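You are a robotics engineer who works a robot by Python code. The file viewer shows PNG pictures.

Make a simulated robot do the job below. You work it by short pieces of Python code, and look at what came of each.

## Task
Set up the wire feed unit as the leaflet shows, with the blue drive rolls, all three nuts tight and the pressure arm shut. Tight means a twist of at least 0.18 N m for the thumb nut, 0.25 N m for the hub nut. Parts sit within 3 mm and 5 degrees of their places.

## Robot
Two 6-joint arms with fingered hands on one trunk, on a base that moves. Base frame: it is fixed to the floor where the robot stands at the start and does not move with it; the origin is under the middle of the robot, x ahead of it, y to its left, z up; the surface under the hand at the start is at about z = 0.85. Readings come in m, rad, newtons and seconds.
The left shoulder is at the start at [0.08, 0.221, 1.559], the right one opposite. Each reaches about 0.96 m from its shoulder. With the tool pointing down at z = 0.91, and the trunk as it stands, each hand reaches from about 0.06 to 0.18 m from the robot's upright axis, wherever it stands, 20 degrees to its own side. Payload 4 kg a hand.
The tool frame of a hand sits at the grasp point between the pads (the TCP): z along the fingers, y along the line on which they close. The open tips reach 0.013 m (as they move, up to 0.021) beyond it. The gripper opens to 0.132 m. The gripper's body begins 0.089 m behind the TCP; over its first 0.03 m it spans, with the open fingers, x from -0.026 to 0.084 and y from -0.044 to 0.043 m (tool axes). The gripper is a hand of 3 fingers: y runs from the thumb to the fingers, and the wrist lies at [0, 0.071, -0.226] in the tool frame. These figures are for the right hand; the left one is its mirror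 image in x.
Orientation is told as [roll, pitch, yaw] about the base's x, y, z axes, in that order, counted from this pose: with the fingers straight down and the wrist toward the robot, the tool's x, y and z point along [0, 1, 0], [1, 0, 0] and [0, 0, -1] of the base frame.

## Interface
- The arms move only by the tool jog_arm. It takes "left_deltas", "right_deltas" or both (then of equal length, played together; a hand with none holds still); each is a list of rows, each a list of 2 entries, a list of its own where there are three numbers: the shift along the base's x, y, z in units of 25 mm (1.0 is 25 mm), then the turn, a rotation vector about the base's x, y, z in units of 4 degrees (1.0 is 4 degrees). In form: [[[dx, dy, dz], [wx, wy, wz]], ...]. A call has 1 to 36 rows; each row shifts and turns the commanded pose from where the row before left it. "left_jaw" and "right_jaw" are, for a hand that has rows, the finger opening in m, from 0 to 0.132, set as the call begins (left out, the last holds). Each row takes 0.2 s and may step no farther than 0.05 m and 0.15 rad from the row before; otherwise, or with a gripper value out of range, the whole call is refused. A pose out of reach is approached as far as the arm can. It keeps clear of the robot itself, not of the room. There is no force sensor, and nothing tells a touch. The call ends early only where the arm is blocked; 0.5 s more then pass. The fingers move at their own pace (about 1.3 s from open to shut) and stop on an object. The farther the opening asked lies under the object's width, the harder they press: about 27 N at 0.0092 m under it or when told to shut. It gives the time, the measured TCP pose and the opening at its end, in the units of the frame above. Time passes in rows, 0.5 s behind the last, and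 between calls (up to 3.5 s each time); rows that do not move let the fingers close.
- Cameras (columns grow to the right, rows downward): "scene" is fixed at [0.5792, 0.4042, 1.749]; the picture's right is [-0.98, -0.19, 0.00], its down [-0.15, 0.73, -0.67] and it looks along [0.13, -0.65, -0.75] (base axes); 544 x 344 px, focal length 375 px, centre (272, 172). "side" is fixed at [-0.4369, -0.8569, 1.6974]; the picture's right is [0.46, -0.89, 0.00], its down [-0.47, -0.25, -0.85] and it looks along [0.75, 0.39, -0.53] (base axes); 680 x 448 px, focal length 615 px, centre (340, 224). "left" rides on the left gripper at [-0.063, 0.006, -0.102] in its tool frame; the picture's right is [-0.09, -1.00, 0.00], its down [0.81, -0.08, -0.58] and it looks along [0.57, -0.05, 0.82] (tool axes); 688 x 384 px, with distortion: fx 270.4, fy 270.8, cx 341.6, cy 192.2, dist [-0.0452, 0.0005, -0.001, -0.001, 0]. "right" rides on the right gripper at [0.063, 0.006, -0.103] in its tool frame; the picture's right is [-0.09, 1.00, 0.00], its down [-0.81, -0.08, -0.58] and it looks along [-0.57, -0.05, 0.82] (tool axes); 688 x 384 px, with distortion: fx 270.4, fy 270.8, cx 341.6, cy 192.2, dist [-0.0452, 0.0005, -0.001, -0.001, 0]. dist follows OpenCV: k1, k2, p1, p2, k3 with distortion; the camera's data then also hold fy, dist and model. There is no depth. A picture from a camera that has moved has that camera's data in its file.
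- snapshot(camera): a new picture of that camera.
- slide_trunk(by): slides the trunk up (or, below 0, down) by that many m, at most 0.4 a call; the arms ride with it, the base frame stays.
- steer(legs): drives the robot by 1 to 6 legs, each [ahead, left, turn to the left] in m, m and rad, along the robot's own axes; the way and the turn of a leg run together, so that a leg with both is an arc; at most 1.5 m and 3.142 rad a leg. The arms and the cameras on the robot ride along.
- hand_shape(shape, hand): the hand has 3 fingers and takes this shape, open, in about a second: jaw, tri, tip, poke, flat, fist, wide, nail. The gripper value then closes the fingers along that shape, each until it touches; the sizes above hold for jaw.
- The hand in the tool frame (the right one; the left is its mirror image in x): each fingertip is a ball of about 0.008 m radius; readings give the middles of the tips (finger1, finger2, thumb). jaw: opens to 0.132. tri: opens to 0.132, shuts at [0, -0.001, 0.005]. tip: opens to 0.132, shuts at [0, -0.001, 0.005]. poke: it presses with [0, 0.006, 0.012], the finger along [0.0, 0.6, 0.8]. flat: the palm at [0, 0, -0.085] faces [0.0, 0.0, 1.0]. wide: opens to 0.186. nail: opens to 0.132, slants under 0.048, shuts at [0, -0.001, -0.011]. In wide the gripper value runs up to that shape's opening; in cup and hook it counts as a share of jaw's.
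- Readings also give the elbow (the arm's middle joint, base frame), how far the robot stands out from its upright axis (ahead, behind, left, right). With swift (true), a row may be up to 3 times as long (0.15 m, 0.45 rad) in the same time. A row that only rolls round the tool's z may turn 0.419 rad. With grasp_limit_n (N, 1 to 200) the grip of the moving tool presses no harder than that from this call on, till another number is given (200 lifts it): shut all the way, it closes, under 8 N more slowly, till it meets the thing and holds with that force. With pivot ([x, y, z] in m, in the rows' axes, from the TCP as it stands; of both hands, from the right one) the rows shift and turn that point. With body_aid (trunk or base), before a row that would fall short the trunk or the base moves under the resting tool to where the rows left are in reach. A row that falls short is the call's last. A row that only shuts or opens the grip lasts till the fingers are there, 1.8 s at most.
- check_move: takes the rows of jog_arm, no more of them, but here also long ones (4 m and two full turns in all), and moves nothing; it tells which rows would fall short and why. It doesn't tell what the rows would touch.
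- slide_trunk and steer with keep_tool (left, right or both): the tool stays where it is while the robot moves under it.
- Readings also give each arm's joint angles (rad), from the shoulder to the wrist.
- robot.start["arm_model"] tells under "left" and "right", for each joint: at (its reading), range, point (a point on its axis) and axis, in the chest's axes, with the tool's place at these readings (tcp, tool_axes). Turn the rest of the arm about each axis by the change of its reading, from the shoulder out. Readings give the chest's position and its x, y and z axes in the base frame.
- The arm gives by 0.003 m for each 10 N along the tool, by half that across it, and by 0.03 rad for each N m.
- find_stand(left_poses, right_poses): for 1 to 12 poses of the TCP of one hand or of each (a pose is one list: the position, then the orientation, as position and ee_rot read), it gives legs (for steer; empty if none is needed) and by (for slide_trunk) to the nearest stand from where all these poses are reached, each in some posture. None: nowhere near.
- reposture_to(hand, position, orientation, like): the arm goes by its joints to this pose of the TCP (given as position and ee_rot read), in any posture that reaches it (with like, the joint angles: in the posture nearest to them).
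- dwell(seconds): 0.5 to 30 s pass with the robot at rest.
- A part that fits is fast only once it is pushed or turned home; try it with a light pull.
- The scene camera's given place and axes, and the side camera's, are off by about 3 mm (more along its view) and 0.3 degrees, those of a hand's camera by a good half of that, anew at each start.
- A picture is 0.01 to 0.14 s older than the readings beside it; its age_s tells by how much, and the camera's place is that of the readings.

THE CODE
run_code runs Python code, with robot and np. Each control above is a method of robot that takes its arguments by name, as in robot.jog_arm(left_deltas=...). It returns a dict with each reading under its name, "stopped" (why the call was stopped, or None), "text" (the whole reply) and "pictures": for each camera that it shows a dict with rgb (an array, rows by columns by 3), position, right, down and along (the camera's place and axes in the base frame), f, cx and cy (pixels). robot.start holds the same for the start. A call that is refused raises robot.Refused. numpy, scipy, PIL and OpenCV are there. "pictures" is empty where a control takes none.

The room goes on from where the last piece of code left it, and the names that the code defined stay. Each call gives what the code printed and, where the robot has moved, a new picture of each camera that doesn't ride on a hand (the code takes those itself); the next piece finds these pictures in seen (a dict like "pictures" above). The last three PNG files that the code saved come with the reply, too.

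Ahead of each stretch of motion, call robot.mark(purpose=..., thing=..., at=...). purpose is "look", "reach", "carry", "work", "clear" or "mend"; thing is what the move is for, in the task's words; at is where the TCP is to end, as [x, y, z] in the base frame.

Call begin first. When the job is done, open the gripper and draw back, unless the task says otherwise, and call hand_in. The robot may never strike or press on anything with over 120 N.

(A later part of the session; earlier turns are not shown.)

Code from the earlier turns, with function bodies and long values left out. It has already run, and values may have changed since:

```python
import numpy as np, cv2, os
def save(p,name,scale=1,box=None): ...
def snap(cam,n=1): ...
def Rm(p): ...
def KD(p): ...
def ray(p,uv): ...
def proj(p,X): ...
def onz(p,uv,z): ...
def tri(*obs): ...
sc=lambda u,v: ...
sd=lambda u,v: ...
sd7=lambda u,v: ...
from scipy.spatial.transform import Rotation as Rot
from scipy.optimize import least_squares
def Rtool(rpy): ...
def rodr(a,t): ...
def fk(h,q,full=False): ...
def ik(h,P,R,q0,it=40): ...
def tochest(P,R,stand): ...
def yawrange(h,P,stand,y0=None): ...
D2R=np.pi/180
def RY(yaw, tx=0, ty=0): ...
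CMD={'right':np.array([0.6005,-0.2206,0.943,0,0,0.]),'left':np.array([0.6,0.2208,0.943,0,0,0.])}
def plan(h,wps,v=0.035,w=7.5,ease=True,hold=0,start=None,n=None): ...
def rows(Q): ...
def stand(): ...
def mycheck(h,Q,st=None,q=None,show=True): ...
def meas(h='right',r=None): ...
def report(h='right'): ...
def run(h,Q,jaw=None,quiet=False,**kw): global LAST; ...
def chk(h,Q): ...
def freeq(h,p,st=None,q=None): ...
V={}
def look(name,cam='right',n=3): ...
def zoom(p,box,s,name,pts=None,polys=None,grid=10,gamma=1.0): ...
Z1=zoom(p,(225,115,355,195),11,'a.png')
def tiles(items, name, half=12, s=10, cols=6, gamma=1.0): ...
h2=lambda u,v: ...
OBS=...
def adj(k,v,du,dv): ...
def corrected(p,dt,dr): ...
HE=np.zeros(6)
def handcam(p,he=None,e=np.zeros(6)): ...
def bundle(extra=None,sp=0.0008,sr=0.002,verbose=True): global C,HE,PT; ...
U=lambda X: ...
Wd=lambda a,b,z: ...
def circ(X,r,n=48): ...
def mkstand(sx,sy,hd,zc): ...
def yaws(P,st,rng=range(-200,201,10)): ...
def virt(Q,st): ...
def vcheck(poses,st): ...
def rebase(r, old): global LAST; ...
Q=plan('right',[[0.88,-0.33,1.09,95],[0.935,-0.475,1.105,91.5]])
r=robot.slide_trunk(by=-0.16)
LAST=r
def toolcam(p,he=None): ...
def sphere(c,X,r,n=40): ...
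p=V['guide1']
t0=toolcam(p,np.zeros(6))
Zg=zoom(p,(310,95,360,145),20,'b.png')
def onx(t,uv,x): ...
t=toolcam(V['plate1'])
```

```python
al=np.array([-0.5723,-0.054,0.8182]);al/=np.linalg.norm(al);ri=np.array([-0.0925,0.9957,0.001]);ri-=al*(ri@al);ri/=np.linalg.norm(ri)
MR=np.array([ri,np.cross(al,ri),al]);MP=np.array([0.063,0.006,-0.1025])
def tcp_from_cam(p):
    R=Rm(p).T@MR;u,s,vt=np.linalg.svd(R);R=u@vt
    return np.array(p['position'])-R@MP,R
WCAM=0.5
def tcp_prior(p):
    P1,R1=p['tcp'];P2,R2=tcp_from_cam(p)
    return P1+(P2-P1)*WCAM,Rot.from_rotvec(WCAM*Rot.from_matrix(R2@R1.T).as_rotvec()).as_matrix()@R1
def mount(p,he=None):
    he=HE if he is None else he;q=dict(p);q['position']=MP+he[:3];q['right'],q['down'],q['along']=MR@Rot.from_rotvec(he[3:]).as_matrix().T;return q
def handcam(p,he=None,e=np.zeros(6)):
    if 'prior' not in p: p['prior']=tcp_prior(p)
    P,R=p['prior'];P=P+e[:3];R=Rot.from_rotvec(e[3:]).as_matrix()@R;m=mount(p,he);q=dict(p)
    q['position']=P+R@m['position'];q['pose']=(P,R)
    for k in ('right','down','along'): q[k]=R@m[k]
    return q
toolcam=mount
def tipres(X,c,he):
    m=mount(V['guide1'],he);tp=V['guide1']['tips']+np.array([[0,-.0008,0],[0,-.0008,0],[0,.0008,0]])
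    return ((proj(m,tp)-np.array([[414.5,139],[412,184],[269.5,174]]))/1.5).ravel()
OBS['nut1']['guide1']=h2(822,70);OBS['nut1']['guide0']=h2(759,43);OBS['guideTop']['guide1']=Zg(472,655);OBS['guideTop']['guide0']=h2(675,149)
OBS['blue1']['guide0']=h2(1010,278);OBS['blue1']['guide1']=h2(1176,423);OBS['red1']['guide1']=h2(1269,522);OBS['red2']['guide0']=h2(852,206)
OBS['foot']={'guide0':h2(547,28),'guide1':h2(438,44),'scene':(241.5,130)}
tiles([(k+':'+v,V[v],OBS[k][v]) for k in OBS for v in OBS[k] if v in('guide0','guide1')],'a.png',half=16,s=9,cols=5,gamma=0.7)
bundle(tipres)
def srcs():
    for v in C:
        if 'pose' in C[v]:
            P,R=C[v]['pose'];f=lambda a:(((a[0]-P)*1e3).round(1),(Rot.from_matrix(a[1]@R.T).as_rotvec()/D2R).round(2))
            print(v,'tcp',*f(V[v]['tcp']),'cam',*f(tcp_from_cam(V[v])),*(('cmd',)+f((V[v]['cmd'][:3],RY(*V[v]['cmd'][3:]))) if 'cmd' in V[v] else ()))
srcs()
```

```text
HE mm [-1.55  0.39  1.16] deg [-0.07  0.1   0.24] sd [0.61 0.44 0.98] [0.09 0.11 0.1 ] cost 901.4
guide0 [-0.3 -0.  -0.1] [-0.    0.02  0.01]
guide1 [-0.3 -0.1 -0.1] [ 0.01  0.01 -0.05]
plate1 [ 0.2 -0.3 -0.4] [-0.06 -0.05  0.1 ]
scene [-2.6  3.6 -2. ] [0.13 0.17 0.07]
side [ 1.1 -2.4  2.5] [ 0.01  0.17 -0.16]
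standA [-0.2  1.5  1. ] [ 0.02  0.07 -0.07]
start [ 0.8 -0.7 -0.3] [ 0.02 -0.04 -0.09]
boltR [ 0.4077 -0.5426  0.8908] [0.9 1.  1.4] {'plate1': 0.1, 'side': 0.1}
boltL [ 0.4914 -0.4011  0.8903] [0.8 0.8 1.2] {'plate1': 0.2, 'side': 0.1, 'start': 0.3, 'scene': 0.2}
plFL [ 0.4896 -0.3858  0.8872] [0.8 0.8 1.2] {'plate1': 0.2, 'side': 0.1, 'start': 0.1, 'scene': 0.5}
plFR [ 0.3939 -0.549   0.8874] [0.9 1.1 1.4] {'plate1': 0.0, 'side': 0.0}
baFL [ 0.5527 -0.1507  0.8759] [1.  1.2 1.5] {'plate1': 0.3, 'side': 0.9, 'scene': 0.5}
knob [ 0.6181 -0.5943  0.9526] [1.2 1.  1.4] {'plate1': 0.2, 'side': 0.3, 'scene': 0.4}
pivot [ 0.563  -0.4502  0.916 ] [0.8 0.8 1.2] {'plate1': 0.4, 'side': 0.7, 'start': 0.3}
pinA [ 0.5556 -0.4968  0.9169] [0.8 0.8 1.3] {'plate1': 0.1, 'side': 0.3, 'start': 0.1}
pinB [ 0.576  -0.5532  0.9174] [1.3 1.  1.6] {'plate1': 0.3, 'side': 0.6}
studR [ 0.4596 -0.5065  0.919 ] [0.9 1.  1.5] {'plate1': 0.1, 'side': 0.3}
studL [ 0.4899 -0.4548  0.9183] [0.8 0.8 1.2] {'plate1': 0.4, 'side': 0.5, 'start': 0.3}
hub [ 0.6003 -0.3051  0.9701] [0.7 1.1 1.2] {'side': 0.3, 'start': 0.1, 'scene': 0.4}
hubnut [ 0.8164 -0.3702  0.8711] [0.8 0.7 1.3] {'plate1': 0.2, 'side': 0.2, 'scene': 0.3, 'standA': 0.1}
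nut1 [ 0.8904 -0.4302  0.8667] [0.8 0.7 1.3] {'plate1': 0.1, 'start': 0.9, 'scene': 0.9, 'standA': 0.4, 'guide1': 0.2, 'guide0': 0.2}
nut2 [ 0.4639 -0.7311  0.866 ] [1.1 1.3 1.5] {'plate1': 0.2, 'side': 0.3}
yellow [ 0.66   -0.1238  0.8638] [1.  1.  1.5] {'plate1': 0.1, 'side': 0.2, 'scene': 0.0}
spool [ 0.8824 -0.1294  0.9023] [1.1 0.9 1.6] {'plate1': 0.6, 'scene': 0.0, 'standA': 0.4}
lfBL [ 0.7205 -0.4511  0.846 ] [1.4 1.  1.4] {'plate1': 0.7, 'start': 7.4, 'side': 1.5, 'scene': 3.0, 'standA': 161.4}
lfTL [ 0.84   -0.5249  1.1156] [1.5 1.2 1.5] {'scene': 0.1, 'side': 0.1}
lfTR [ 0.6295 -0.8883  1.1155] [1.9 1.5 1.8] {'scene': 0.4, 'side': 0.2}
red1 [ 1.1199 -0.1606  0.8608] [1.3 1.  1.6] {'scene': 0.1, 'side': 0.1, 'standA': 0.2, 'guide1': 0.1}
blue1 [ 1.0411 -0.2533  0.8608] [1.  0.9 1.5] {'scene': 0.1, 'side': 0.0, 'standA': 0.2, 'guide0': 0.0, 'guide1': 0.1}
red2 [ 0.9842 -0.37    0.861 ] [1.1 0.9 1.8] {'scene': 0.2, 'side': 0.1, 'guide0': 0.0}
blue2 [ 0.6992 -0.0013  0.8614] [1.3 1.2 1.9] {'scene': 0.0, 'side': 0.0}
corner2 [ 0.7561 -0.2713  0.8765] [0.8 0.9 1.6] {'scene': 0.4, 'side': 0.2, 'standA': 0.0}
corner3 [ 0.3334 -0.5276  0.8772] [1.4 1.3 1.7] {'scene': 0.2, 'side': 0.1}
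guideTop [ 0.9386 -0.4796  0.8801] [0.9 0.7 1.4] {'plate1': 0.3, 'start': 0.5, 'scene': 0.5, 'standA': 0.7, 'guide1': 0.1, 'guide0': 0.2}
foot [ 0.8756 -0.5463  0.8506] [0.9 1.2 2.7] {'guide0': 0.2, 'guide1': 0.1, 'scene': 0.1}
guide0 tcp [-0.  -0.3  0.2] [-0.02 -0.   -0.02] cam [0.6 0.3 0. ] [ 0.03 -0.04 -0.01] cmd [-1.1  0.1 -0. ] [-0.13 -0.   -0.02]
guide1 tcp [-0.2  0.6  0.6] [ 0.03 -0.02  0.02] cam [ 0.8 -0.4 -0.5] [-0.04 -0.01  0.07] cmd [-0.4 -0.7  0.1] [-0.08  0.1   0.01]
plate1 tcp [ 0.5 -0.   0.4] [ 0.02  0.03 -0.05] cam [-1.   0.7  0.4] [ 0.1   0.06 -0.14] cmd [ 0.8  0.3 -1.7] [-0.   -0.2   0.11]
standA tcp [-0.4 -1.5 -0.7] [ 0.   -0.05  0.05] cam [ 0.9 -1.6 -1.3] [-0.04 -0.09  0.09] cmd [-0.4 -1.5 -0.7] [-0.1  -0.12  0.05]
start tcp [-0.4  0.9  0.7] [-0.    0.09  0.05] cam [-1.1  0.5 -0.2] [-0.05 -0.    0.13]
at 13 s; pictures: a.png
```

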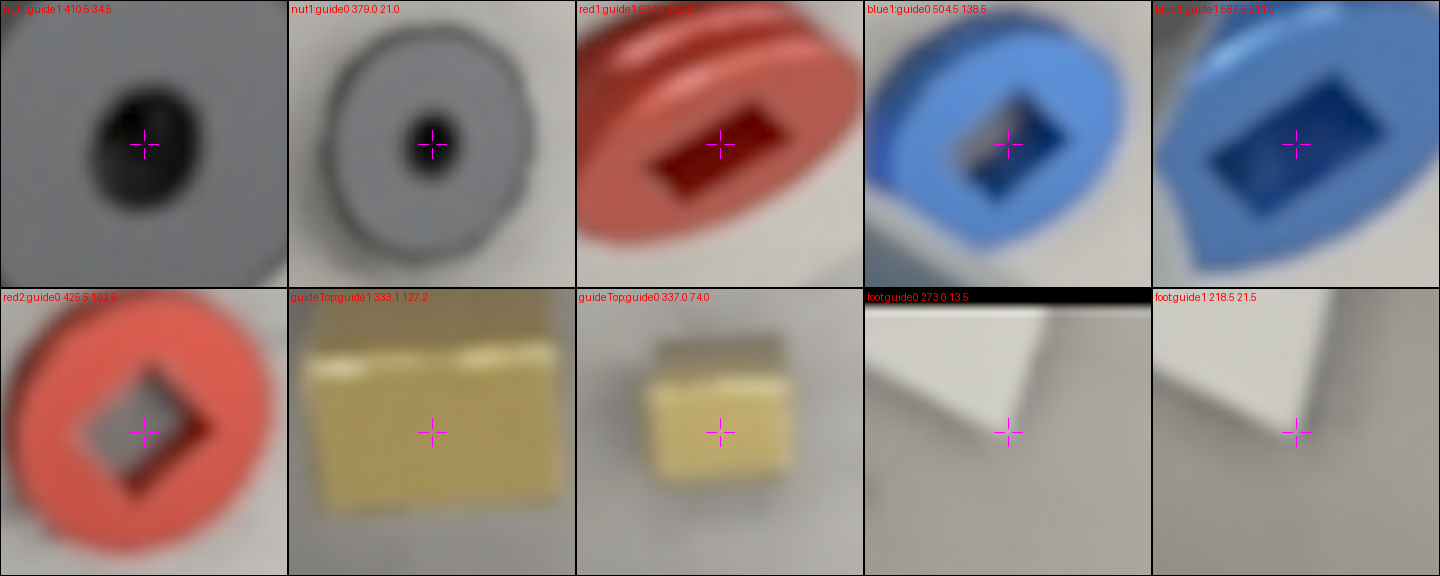

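```python
OBS['foot']['standA']=OBS['lfBL'].pop('standA');adj('nut1','guide1',0,.5);adj('nut1','guide0',0,.2);adj('red1','guide1',-.3,1);adj('blue1','guide0',.2,.3);adj('blue1','guide1',0,.3)
bundle(tipres,verbose=False)
for k in ('guideTop','nut1','blue1','studL','studR','foot','plFL','hub'):print(k,PT[k])
c=C['guide1'];zt=PT['guideTop'][2]
g=[onz(c,Zg(*xy),zt) for xy in ((178,488),(748,458),(768,808),(225,840))]
for i in range(4):
    d=g[(i+1)%4]-g[i];print(g[i],'len',round(np.linalg.norm(d)*1e3,1),'dir',round(np.degrees(np.arctan2(d[1],d[0])),1))
G=np.mean(g,0);print(G,'bottom edge',onz(c,Zg(245,192),0.85),onz(c,Zg(735,170),0.85))
print('pose',C['guide1']['pose'][0],CMD['right'])
```

```text
HE mm [-1.67  0.1   1.7 ] deg [-0.06 -0.03  0.15] sd [0.6  0.41 0.96] [0.09 0.1  0.1 ] cost 27.8
guide0 [-0.2  0.1 -0.3] [-0.01  0.02  0.02]
guide1 [ 0.  -0.1  0.1] [-0.    0.01 -0.  ]
plate1 [ 0.1 -0.2 -0.2] [-0.04  0.02 -0.  ]
scene [-3.2  3.7 -0.5] [0.15 0.12 0.07]
side [ 1.1 -0.5  1.4] [-0.05  0.11 -0.19]
standA [0.1 0.7 0.2] [ 0.05 -0.04 -0.05]
start [ 0.  -0.6  0.1] [ 0.01 -0.03 -0.03]
guideTop [ 0.9396 -0.4798  0.8799]
nut1 [ 0.8915 -0.4305  0.8663]
blue1 [ 1.0416 -0.2535  0.8612]
studL [ 0.4898 -0.4547  0.9191]
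studR [ 0.4597 -0.5063  0.9196]
foot [ 0.8767 -0.5462  0.8516]
plFL [ 0.4894 -0.386   0.888 ]
hub [ 0.5996 -0.3051  0.9704]
[ 0.9334 -0.4885  0.8799] len 18.0 dir 89.1
[ 0.9337 -0.4705  0.8799] len 11.8 dir -0.1
[ 0.9455 -0.4705  0.8799] len 17.8 dir -90.4
[ 0.9453 -0.4884  0.8799] len 11.9 dir -179.3
[ 0.9395 -0.4795  0.8799] bottom edge [ 0.9333 -0.4881  0.85  ] [ 0.9337 -0.4704  0.85  ]
pose [ 0.9357 -0.4743  0.945 ] [ 0.935 -0.475  0.945 91.5    0.     0.   ]
at 13 s; pictures: none, as the robot has not moved
```

```python
Q=plan('right',[[0.9388,-0.4812,0.905,89.5],[0.9388,-0.4812,0.881,89.5]],v=0.02,hold=1)
print(mycheck('right',Q,show=False))
run('right',Q,jaw=0.036)
p=look('guide2');c=handcam(p)
def box(cn,sx,sy,h,yaw):
    R=rodr([0,0,1],yaw*D2R);v=[np.array(cn)+R@np.array([a*sx/2,b*sy/2,z]) for z in (0,-h) for a,b in ((1,1),(1,-1),(-1,-1),(-1,1))]
    return np.array([v[i] for i in (0,1,2,3,0,4,5,1,5,6,2,6,7,3,7,4)])
Zg=zoom(p,(250,95,450,225),7,'a.png',polys=[proj(c,box(G,0.018,0.012,0.03,89.5))])
```

```text
(np.float64(0.00018871930369054584), array([ 0.898 ,  0.7855,  0.    ,  0.7338, -0.6687, -1.2775, -1.8543]))
t 14.8 stopped None | cmd [ 0.9388 -0.4812  0.881  89.5     0.      0.    ] 
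  err mm [ 0.1 -0.7  0.4] deg [ 0.17  0.23 -0.06] open 0.0354 chest [0.1879, -0.0024, 1.3985] 
  q [0.894, 0.785, 0.0, 0.745, -0.661, -1.288, -1.859] tips [[0.0124, 0.0254, 0.0052], [-0.0119, 0.026, 0.0048], [0.0004, -0.0277, 0.0053]]
at 15 s; pictures: scene, side, a.png
```

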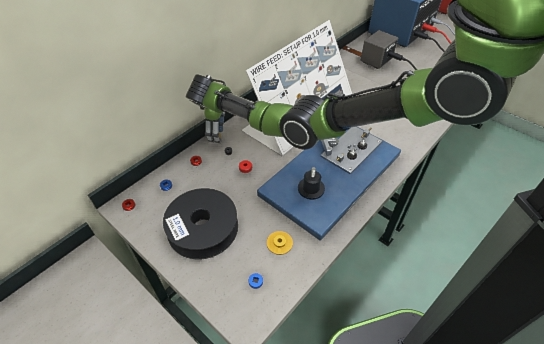

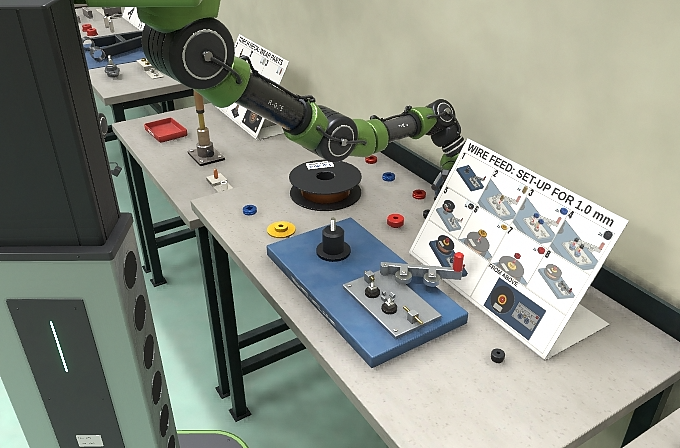

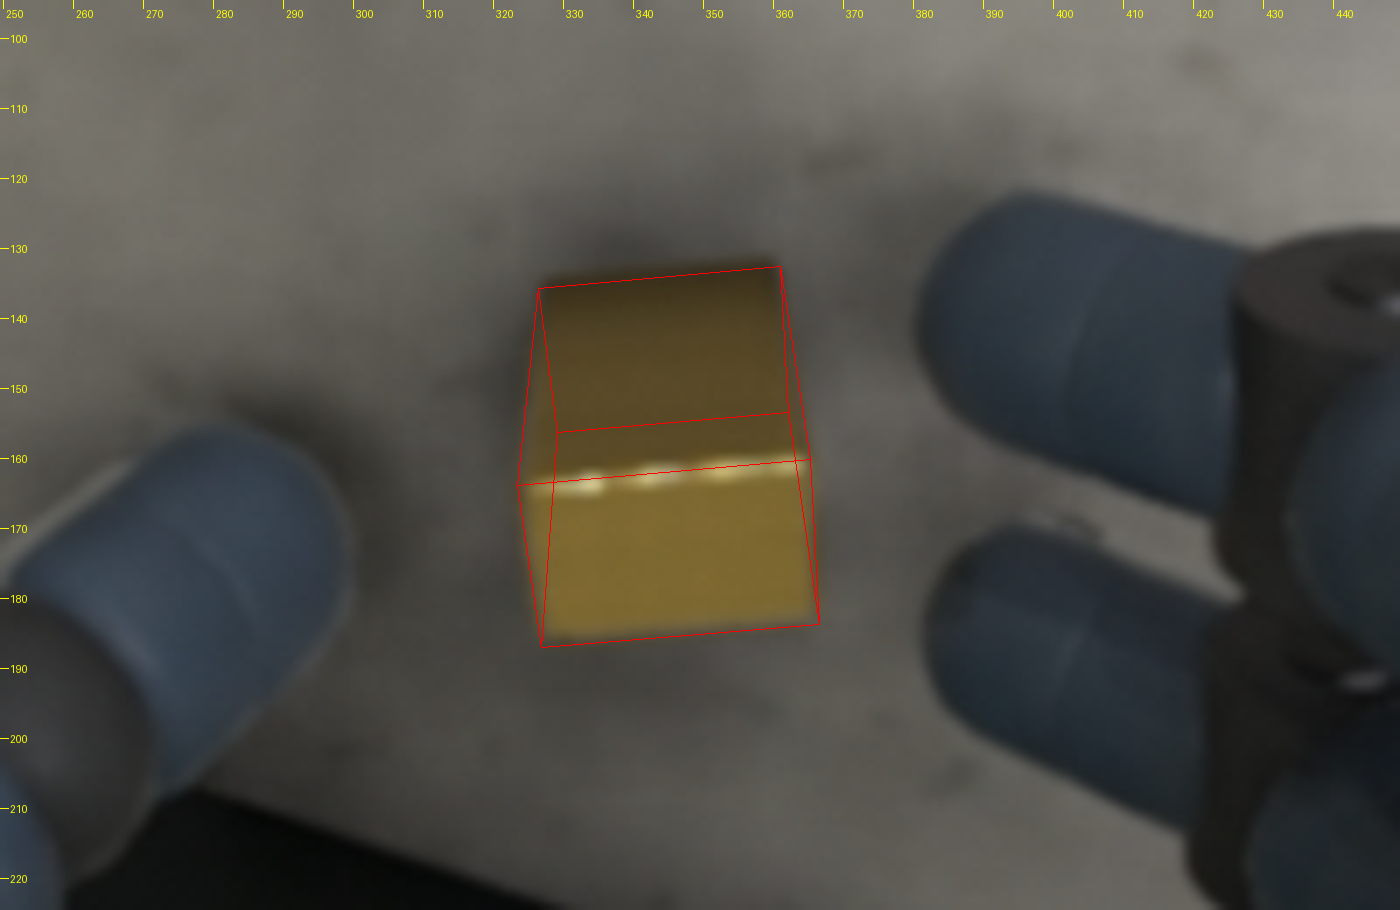

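```python
def grip(jaw,n=1,**kw):
    Q=np.array([CMD['right']]*(n+1));return run('right',Q,jaw=jaw,**kw)
grip(0.0,grasp_limit_n=8)
p=look('guide3');c=handcam(p)
Zg=zoom(p,(250,95,450,225),7,'a.png',polys=[proj(c,box(G,0.018,0.012,0.03,89.5))])
```

```text
t 16.5 stopped None | cmd [ 0.9388 -0.4812  0.881  89.5     0.      0.    ] 
  err mm [ 0.1 -0.8  0.2] deg [ 0.17  0.23 -0.06] open 0.0078 chest [0.188, -0.0024, 1.3985] 
  q [0.894, 0.785, 0.0, 0.745, -0.661, -1.288, -1.859] tips [[0.0111, 0.018, 0.0068], [-0.0126, 0.0078, 0.0055], [0.0003, -0.014, 0.0046]]
at 16 s; pictures: scene, side, a.png
```

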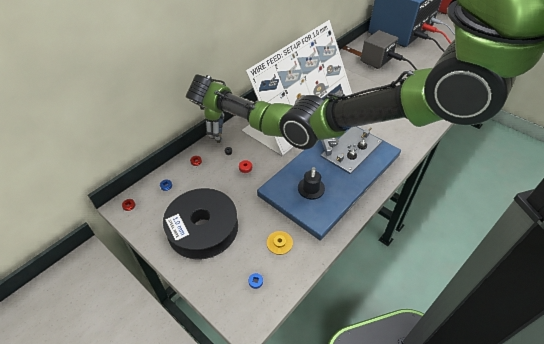

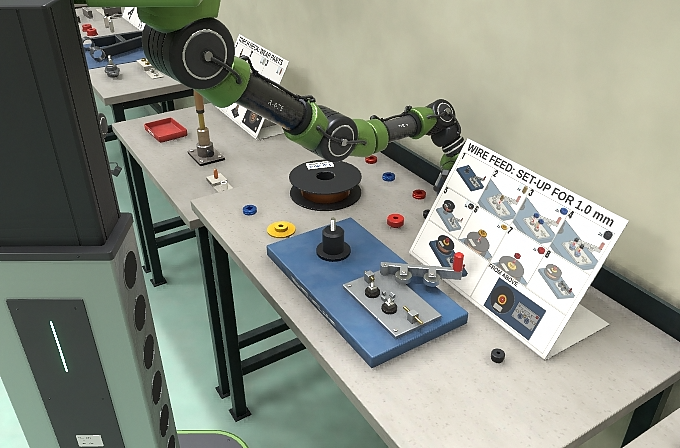

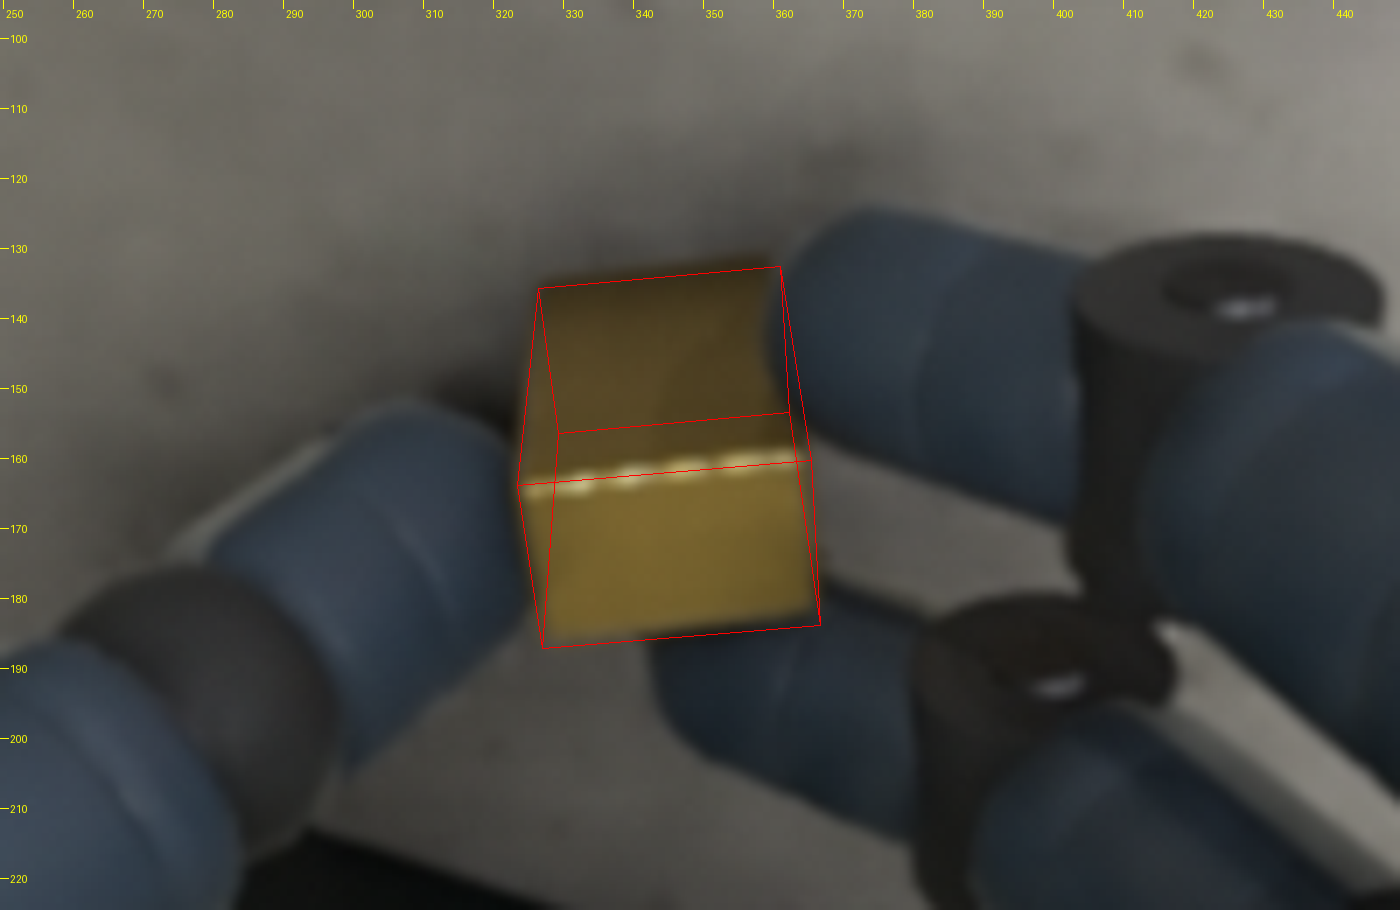

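```python
robot.mark(purpose='carry',thing='brass wire guide',at=[float(x) for x in Wd(20,0,919)])
Q=plan('right',[[0.9388,-0.4812,0.895,89.5],[0.93,-0.468,0.925,92]],v=0.012)
run('right',Q)
p=look('guide4');c=handcam(p)
P3,R3=handcam(V['guide3'])['pose'];Gt=(box(G,0.018,0.012,0.03,89.5)-P3)@R3
print('guide in tool',(G-P3)@R3)
Zg=zoom(p,(250,95,450,225),7,'a.png',polys=[proj(mount(p),Gt)])
```

```text
t 18.1 stopped None | cmd [ 0.93  -0.468  0.925 92.     0.     0.   ] 
  err mm [ 1.3  1.6 -0.6] deg [0.16 0.24 0.02] open 0.0073 chest [0.1879, -0.0022, 1.3985] 
  q [0.881, 0.705, 0.0, 1.016, -0.63, -1.421, -2.0] tips [[0.0111, 0.018, 0.0068], [-0.0128, 0.0067, 0.0046], [-0.0004, -0.0121, 0.005]]
guide in tool [-0.0003  0.002   0.0008]
at 18 s; pictures: scene, side, a.png
```

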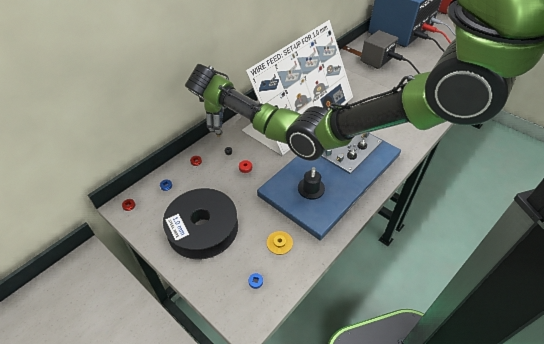

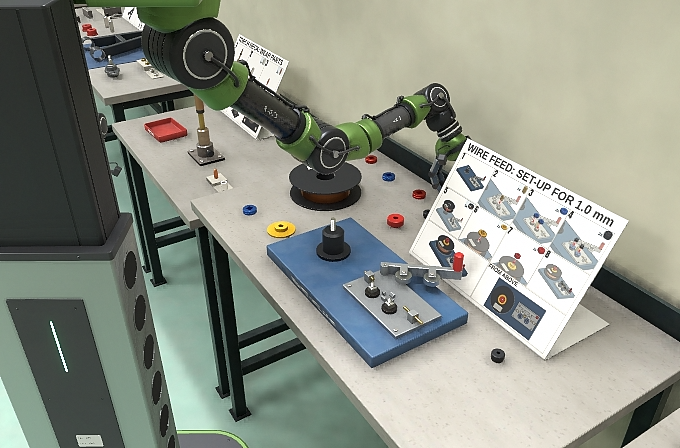

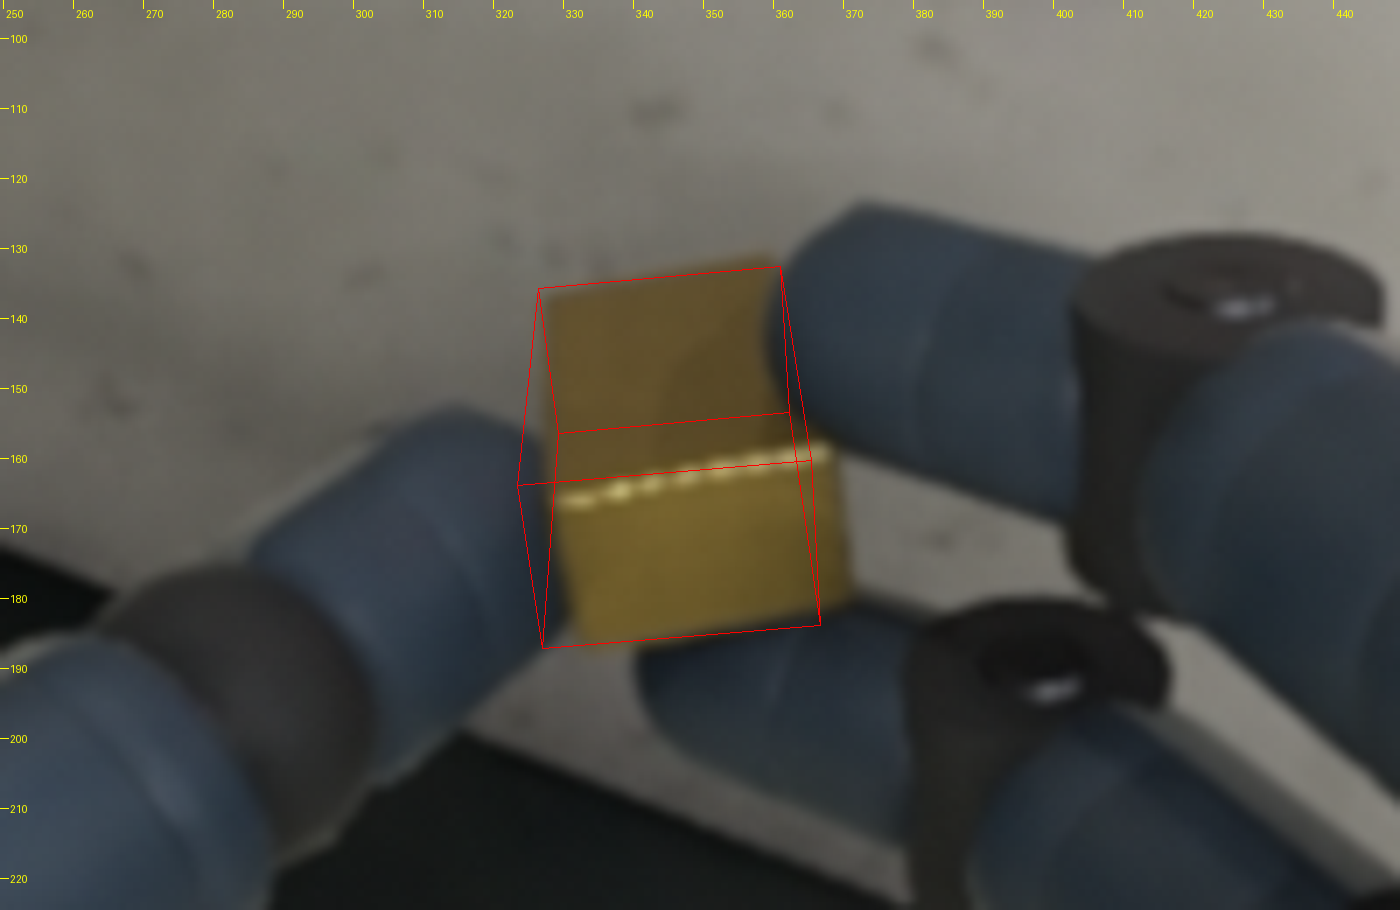

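```python
r=robot.dwell(seconds=1.0);LAST=r;report()
p=look('guide5')
Zg=zoom(p,(305,120,385,200),13,'a.png',gamma=0.7)
Zg4=zoom(V['guide4'],(305,120,385,200),13,'b.png',gamma=0.7)
```

```text
t 19.1 stopped None | cmd [ 0.93  -0.468  0.925 92.     0.     0.   ] 
  err mm [ 0.8  1.6 -0.4] deg [0.16 0.24 0.02] open 0.0069 chest [0.188, -0.0024, 1.3985] 
  q [0.881, 0.703, 0.0, 1.021, -0.63, -1.424, -2.004] tips [[0.0111, 0.018, 0.0068], [-0.0128, 0.0067, 0.0046], [-0.0004, -0.0121, 0.005]]
at 19 s; pictures: scene, side, a.png, b.png
```

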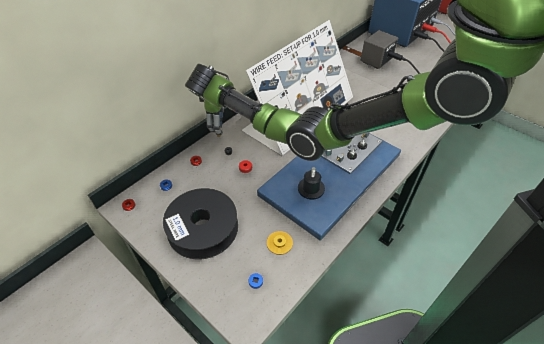

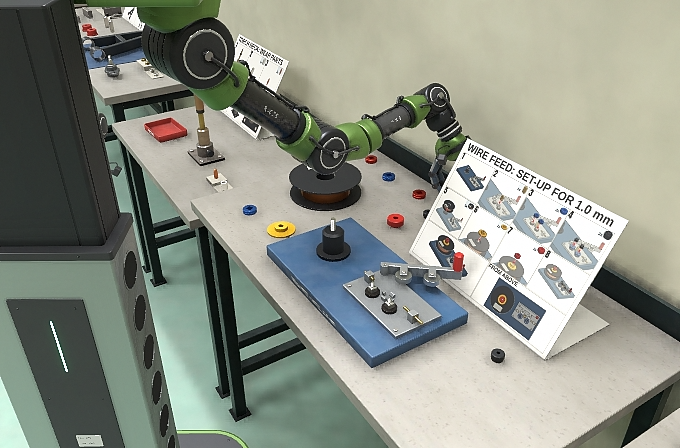

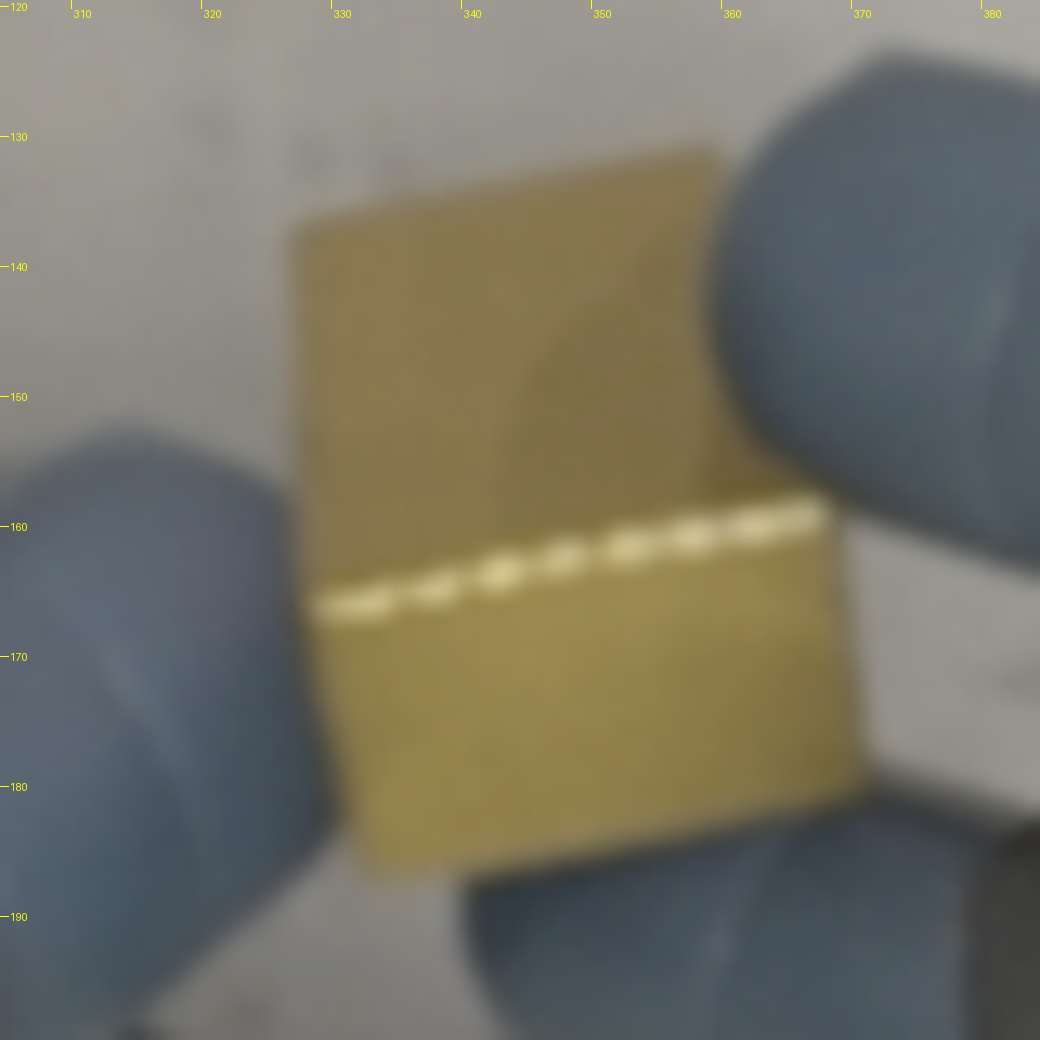

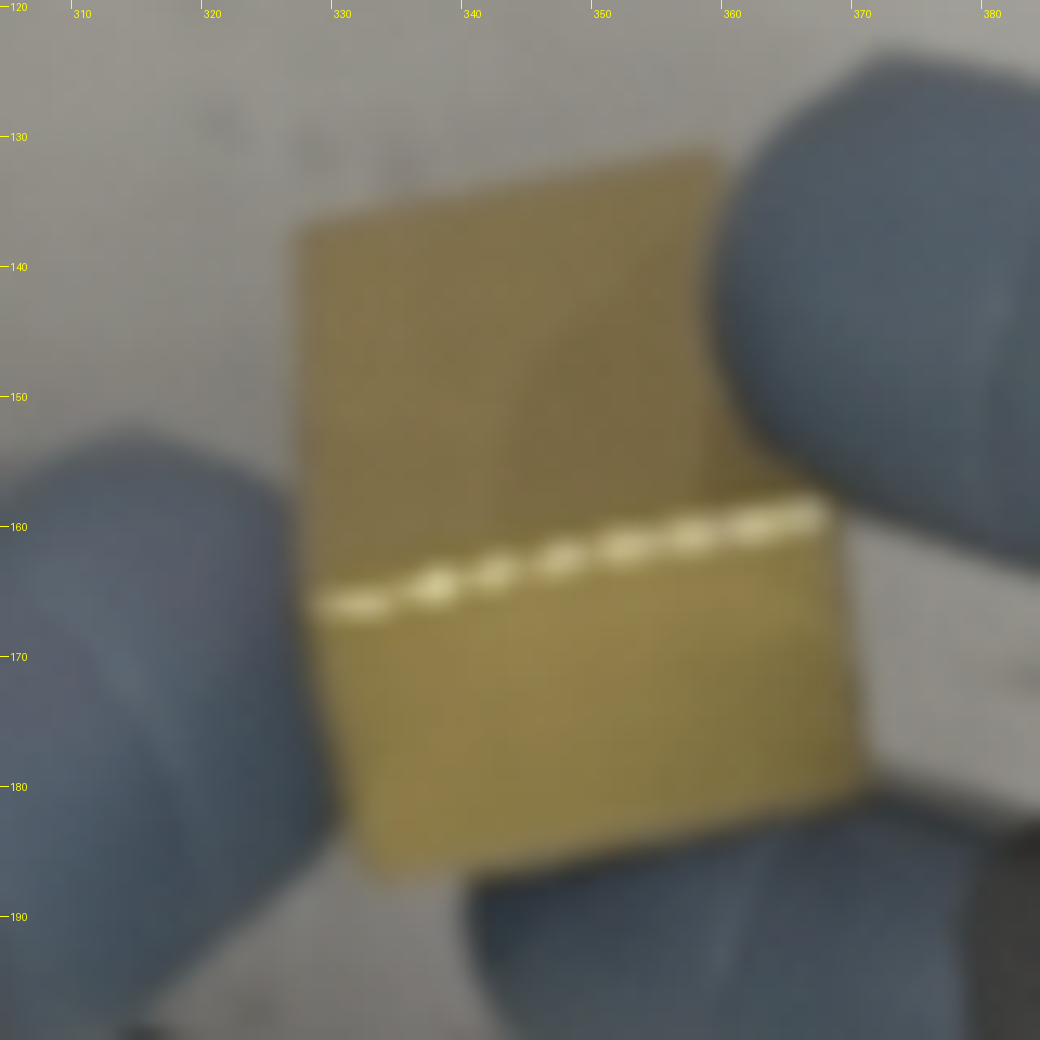

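```python
def fitrigid(cam,M,uv,x0,prior=None):
    f=lambda x:np.r_[(proj(cam,M@Rot.from_rotvec(x[3:]).as_matrix().T+x[:3])-uv).ravel(),([] if prior is None else (x-x0)/prior)]
    s=least_squares(f,x0,x_scale=[.001]*3+[.02]*3);return s.x,np.abs(s.fun[:uv.size]).max()
# guide model in tool axes, origin top centre, z down
GM=np.array([[6,-9,30],[6,9,30],[6,-9,0],[6,9,0],[-6,-9,0],[-6,9,0]])*1e-3
uv=np.array([Zg(*q) for q in ((287,226),(722,143),(300,603),(842,500),(358,890),(878,797))])
xg,e=fitrigid(mount(p),GM,uv,np.array([0,.003,.001,0,0,0]),np.array([.01,.01,.002,.3,.3,.5]));print(xg[:3]*1e3,xg[3:]/D2R,e)
Rg=Rot.from_rotvec(xg[3:]).as_matrix();print('bottom centre',(xg[:3]+Rg@[0,0,.03])*1e3)
def toW(a,b,z,*r): return [*Wd(a,b,z),*r]
O=(PT['studR']+PT['studL'])/2;O[2]=0
Q=plan('right',[toW(290,275,955,98),toW(140,200,972,102),toW(50,70,972,82),toW(20,0,962,66)],v=0.03)
mycheck('right',Q);print(robot.check_move(right_deltas=rows(Q))['text'])
```

```text
[-0.4271  4.0331  1.1577] [ 3.7045  0.6582 -4.1595] 0.6511655113867505
bottom centre [-0.1534  2.084  31.0931]
[ 0.93  -0.468  0.925 92.     0.     0.   ] [ 0.89  0.7   0.    1.01 -0.63 -1.41 -2.  ] 0.0000
[ 0.924 -0.456  0.929 92.849  0.     0.   ] [ 0.87  0.66  0.    1.09 -0.63 -1.45 -2.03] 0.0000
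[ 0.91  -0.432  0.938 94.484  0.     0.   ] [ 0.84  0.59  0.    1.24 -0.63 -1.51 -2.07] 0.0000
[ 0.894 -0.41   0.946 96.07   0.     0.   ] [ 0.82  0.53  0.    1.38 -0.62 -1.57 -2.12] 0.0000
[ 0.872 -0.393  0.953 97.593  0.     0.   ] [ 0.8   0.46  0.    1.52 -0.62 -1.61 -2.16] 0.0000
[ 0.845 -0.388  0.959 98.821  0.     0.   ] [ 0.81  0.39  0.    1.64 -0.61 -1.64 -2.22] 0.0000
[ 0.817 -0.385  0.963 99.813  0.     0.   ] [ 0.83  0.32  0.    1.76 -0.6  -1.67 -2.27] 0.0000
[  0.788  -0.383   0.966 100.634   0.      0.   ] [ 0.84  0.25  0.    1.86 -0.59 -1.69 -2.32] 0.0000
[  0.76   -0.381   0.969 101.291   0.      0.   ] [ 0.87  0.19  0.    1.96 -0.58 -1.7  -2.36] 0.0000
[  0.731  -0.38    0.971 101.761   0.      0.   ] [ 0.89  0.13  0.    2.05 -0.56 -1.71 -2.4 ] 0.0000
[  0.703  -0.379   0.972 101.992   0.      0.   ] [ 0.92  0.06  0.    2.13 -0.55 -1.71 -2.43] 0.0000
[  0.674  -0.382   0.972 101.27    0.      0.   ] [ 0.96  0.01  0.    2.2  -0.54 -1.71 -2.46] 0.0000
[ 0.647 -0.391  0.972 98.699  0.     0.   ] [ 1.02 -0.04  0.    2.25 -0.53 -1.71 -2.47] 0.0000
[ 0.622 -0.403  0.972 94.967  0.     0.   ] [ 1.09 -0.07  0.    2.28 -0.53 -1.71 -2.47] 0.0000
[ 0.597 -0.418  0.972 90.576  0.     0.   ] [ 1.16 -0.08  0.    2.3  -0.53 -1.71 -2.47] 0.0000
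[ 0.573 -0.433  0.972 85.857  0.     0.   ] [ 1.24 -0.09  0.    2.31 -0.53 -1.71 -2.47] 0.0000
[ 0.549 -0.448  0.972 81.065  0.     0.   ] [ 1.32 -0.1   0.    2.31 -0.53 -1.71 -2.46] 0.0000
[ 0.525 -0.464  0.969 75.546  0.     0.   ] [ 1.4  -0.1   0.    2.3  -0.54 -1.71 -2.45] 0.0000
[ 0.503 -0.482  0.965 69.287  0.     0.   ] [ 1.48 -0.08  0.    2.27 -0.55 -1.71 -2.42] 0.0000
[ 0.492 -0.491  0.962 66.     0.     0.   ] [ 1.52 -0.07  0.    2.26 -0.56 -1.71 -2.4 ] 0.0000
every row is in reach
right fingertips at the last pose, as now bent (base frame): [[0.489, -0.469, 0.956], [0.507, -0.488, 0.957], [0.488, -0.501, 0.957]]
at 19 s; pictures: scene, side
```

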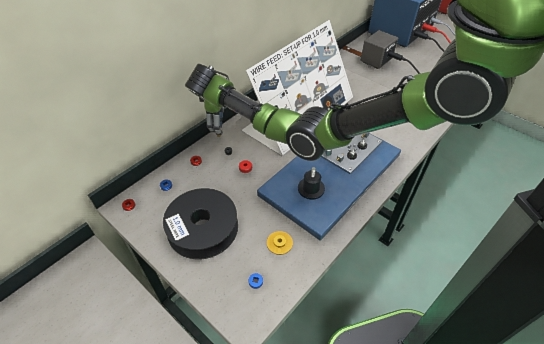

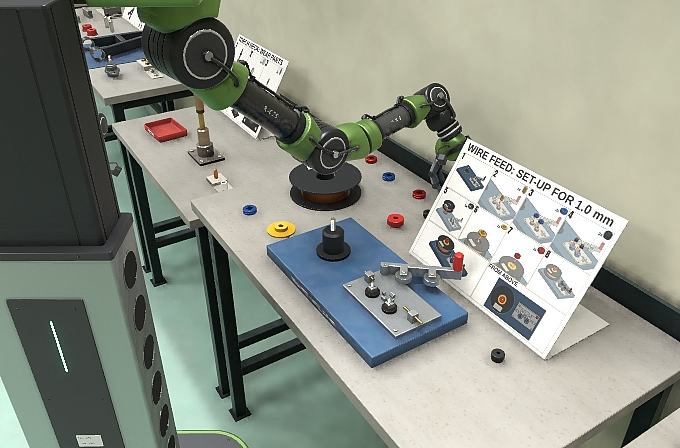

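```python
Q=plan('right',[toW(290,275,955,97),toW(140,200,972,98),toW(55,70,972,74,-2),toW(20,-2,958,55.3,-3.7,-0.5)],v=0.03)
r=robot.check_move(right_deltas=rows(Q));print(r['text'])
if 'every row' in r['text']:
    run('right',Q)
    p=look('pock1',n=5);save(p,'a.png',2)
    Zp=zoom(p,(260,70,440,200),8,'b.png',polys=[proj(mount(p),(GM@Rg.T+xg[:3])[[2,0,1,3,2,4,5,3]])],gamma=0.8)
```

```text
every row is in reach
right fingertips at the last pose, as now bent (base frame): [[0.492, -0.47, 0.953], [0.506, -0.492, 0.953], [0.485, -0.501, 0.953]]
t 24.2 stopped None | cmd [ 0.4909 -0.4924  0.958  55.3    -3.7    -0.5   ] 
  err mm [ 0.4  0.7 -0.2] deg [-0.04  0.01  0.16] open 0.0074 chest [0.1864, -0.002, 1.3995] 
  q [1.539, -0.033, 0.0, 2.215, -0.578, -1.82, -2.267] tips [[0.012, 0.0158, 0.0055], [-0.0121, 0.0065, 0.0039], [-0.0004, -0.0121, 0.005]]
at 24 s; pictures: scene, side, a.png, b.png
```

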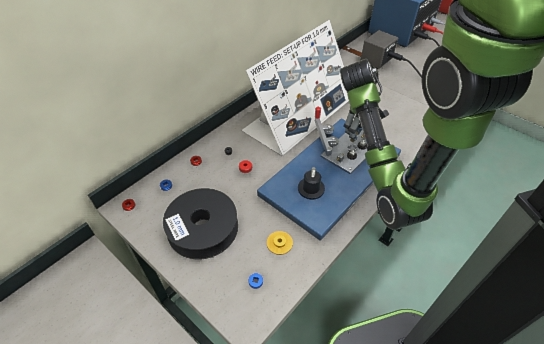

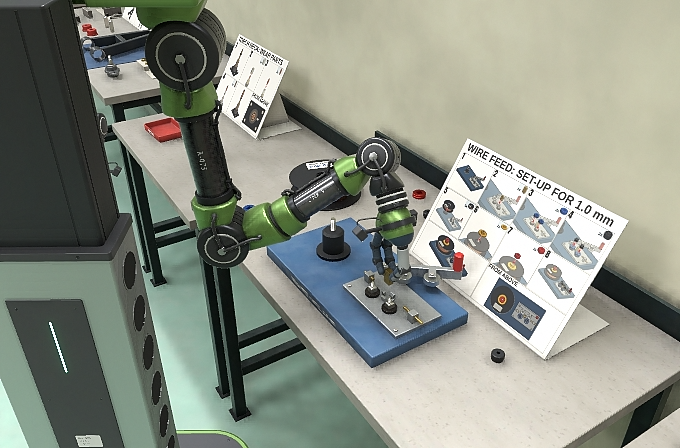

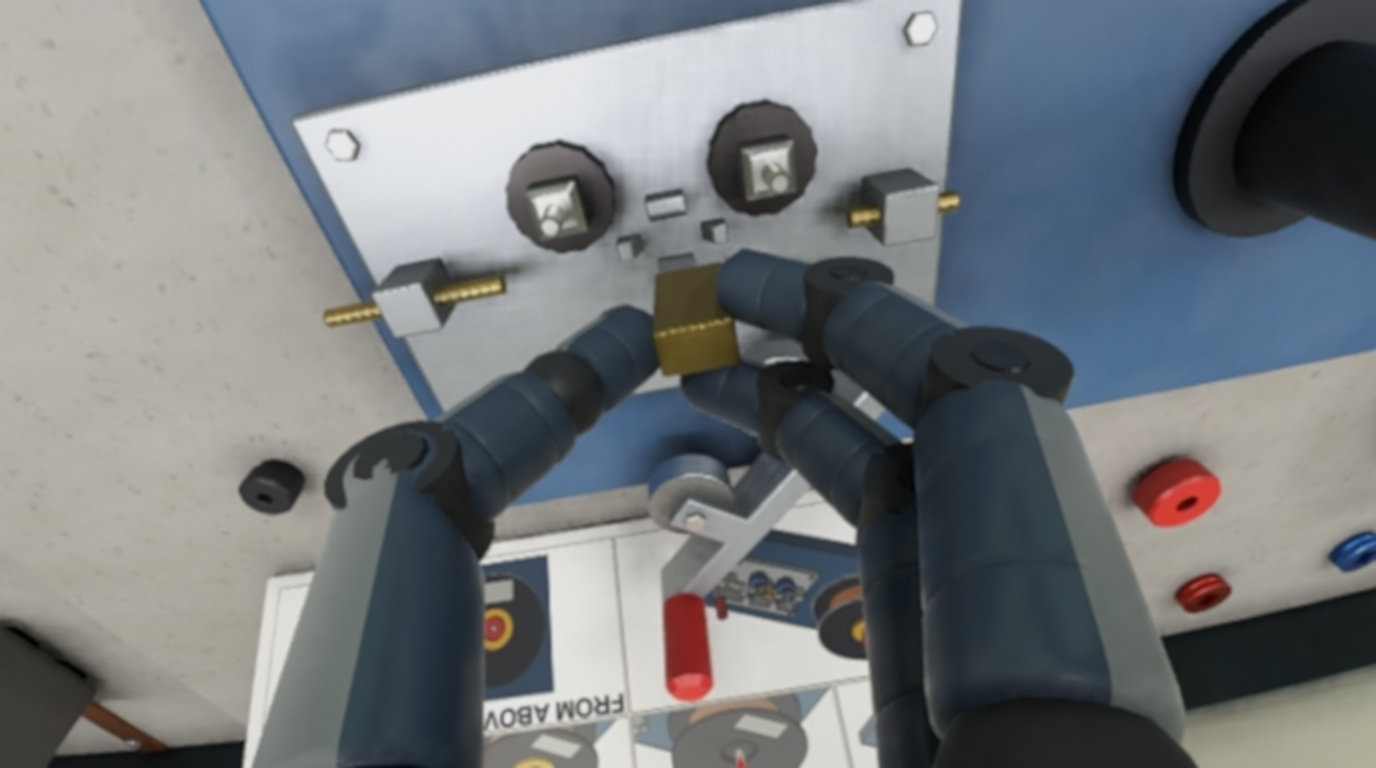

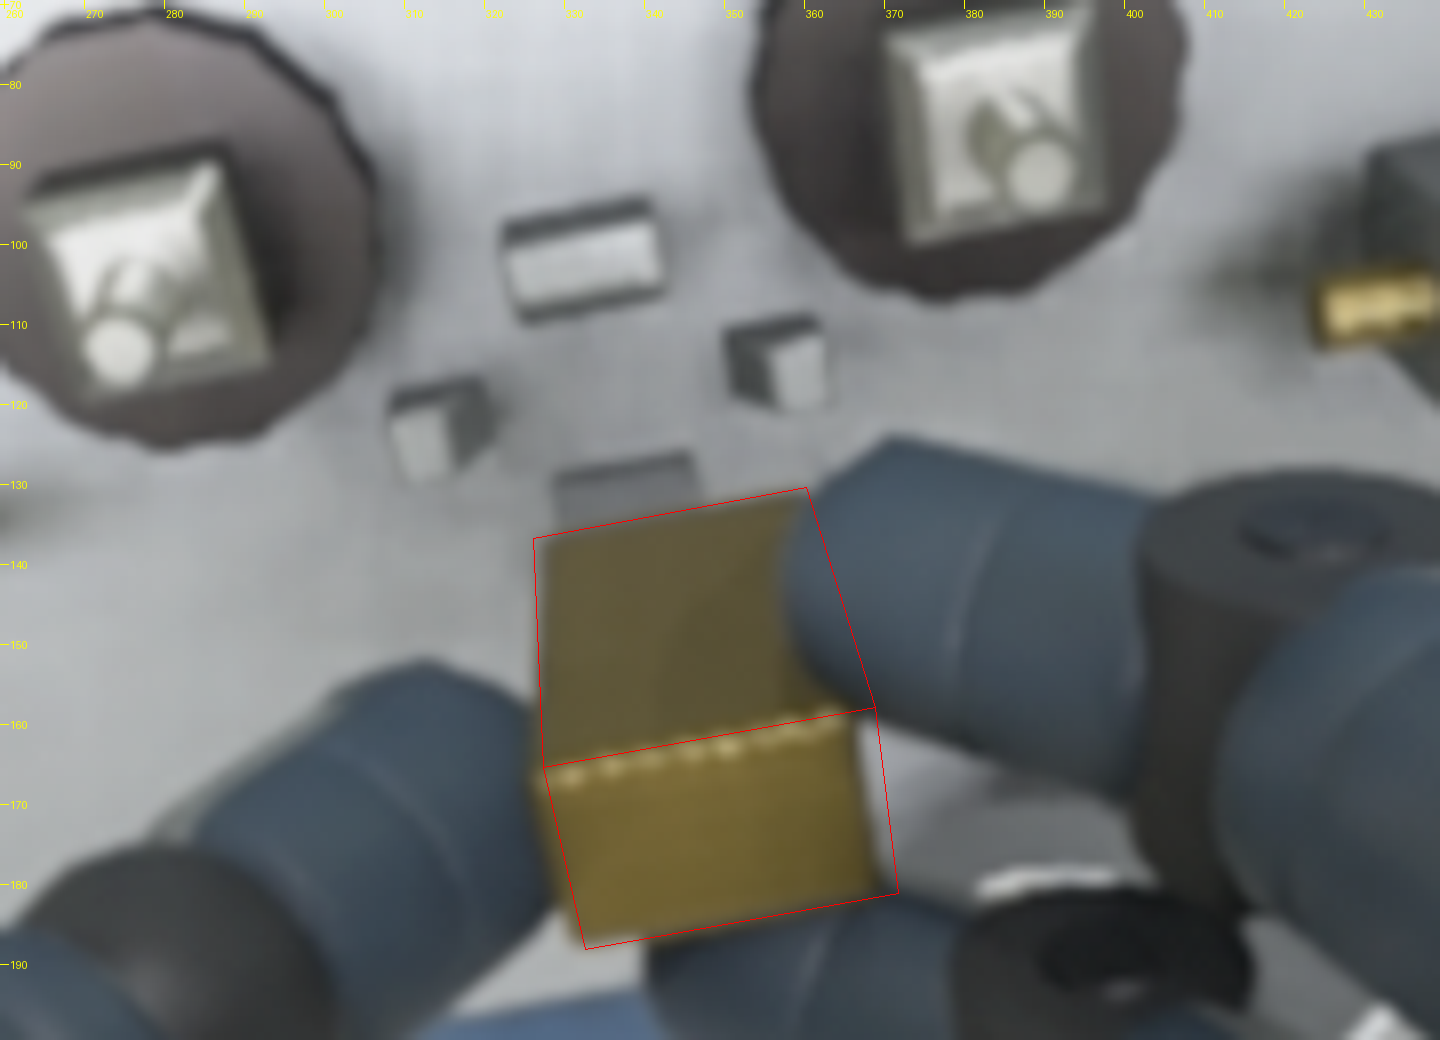

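```python
v='pock1'
for k,uv in {'boltR':h2(342,145),'boltL':h2(920,29),'plFR':h2(292,121),'studR':Zp(118,350),'studL':Zp(1041,174),'pinB':h2(695,522),'knob':h2(690,685),'nut2':h2(265,498),'hubnut':h2(1187,503),'red2':h2(1207,600)}.items(): OBS[k][v]=uv
OBS['wallF']={'plate1':Z1(717,458),v:Zp(583,262)};OBS['wallR']={'plate1':Z1(538,570),v:Zp(423,445)};OBS['wallL']={'plate1':Z1(910,599),v:Zp(797,374)}
OBS['wallBb']={'plate1':Z1(738,618),v:Zp(622,461)}
OBS['inTop']={'plate1':h2(740,362),v:h2(909,215)}
tiles([(k,V[v],OBS[k][v]) for k in OBS if v in OBS[k]]+[(k,V['plate1'],OBS[k]['plate1']) for k in ('wallF','wallR','wallL','wallBb','inTop')],'a.png',half=18,s=7,cols=6)
```

```text
at 24 s; pictures: a.png
```

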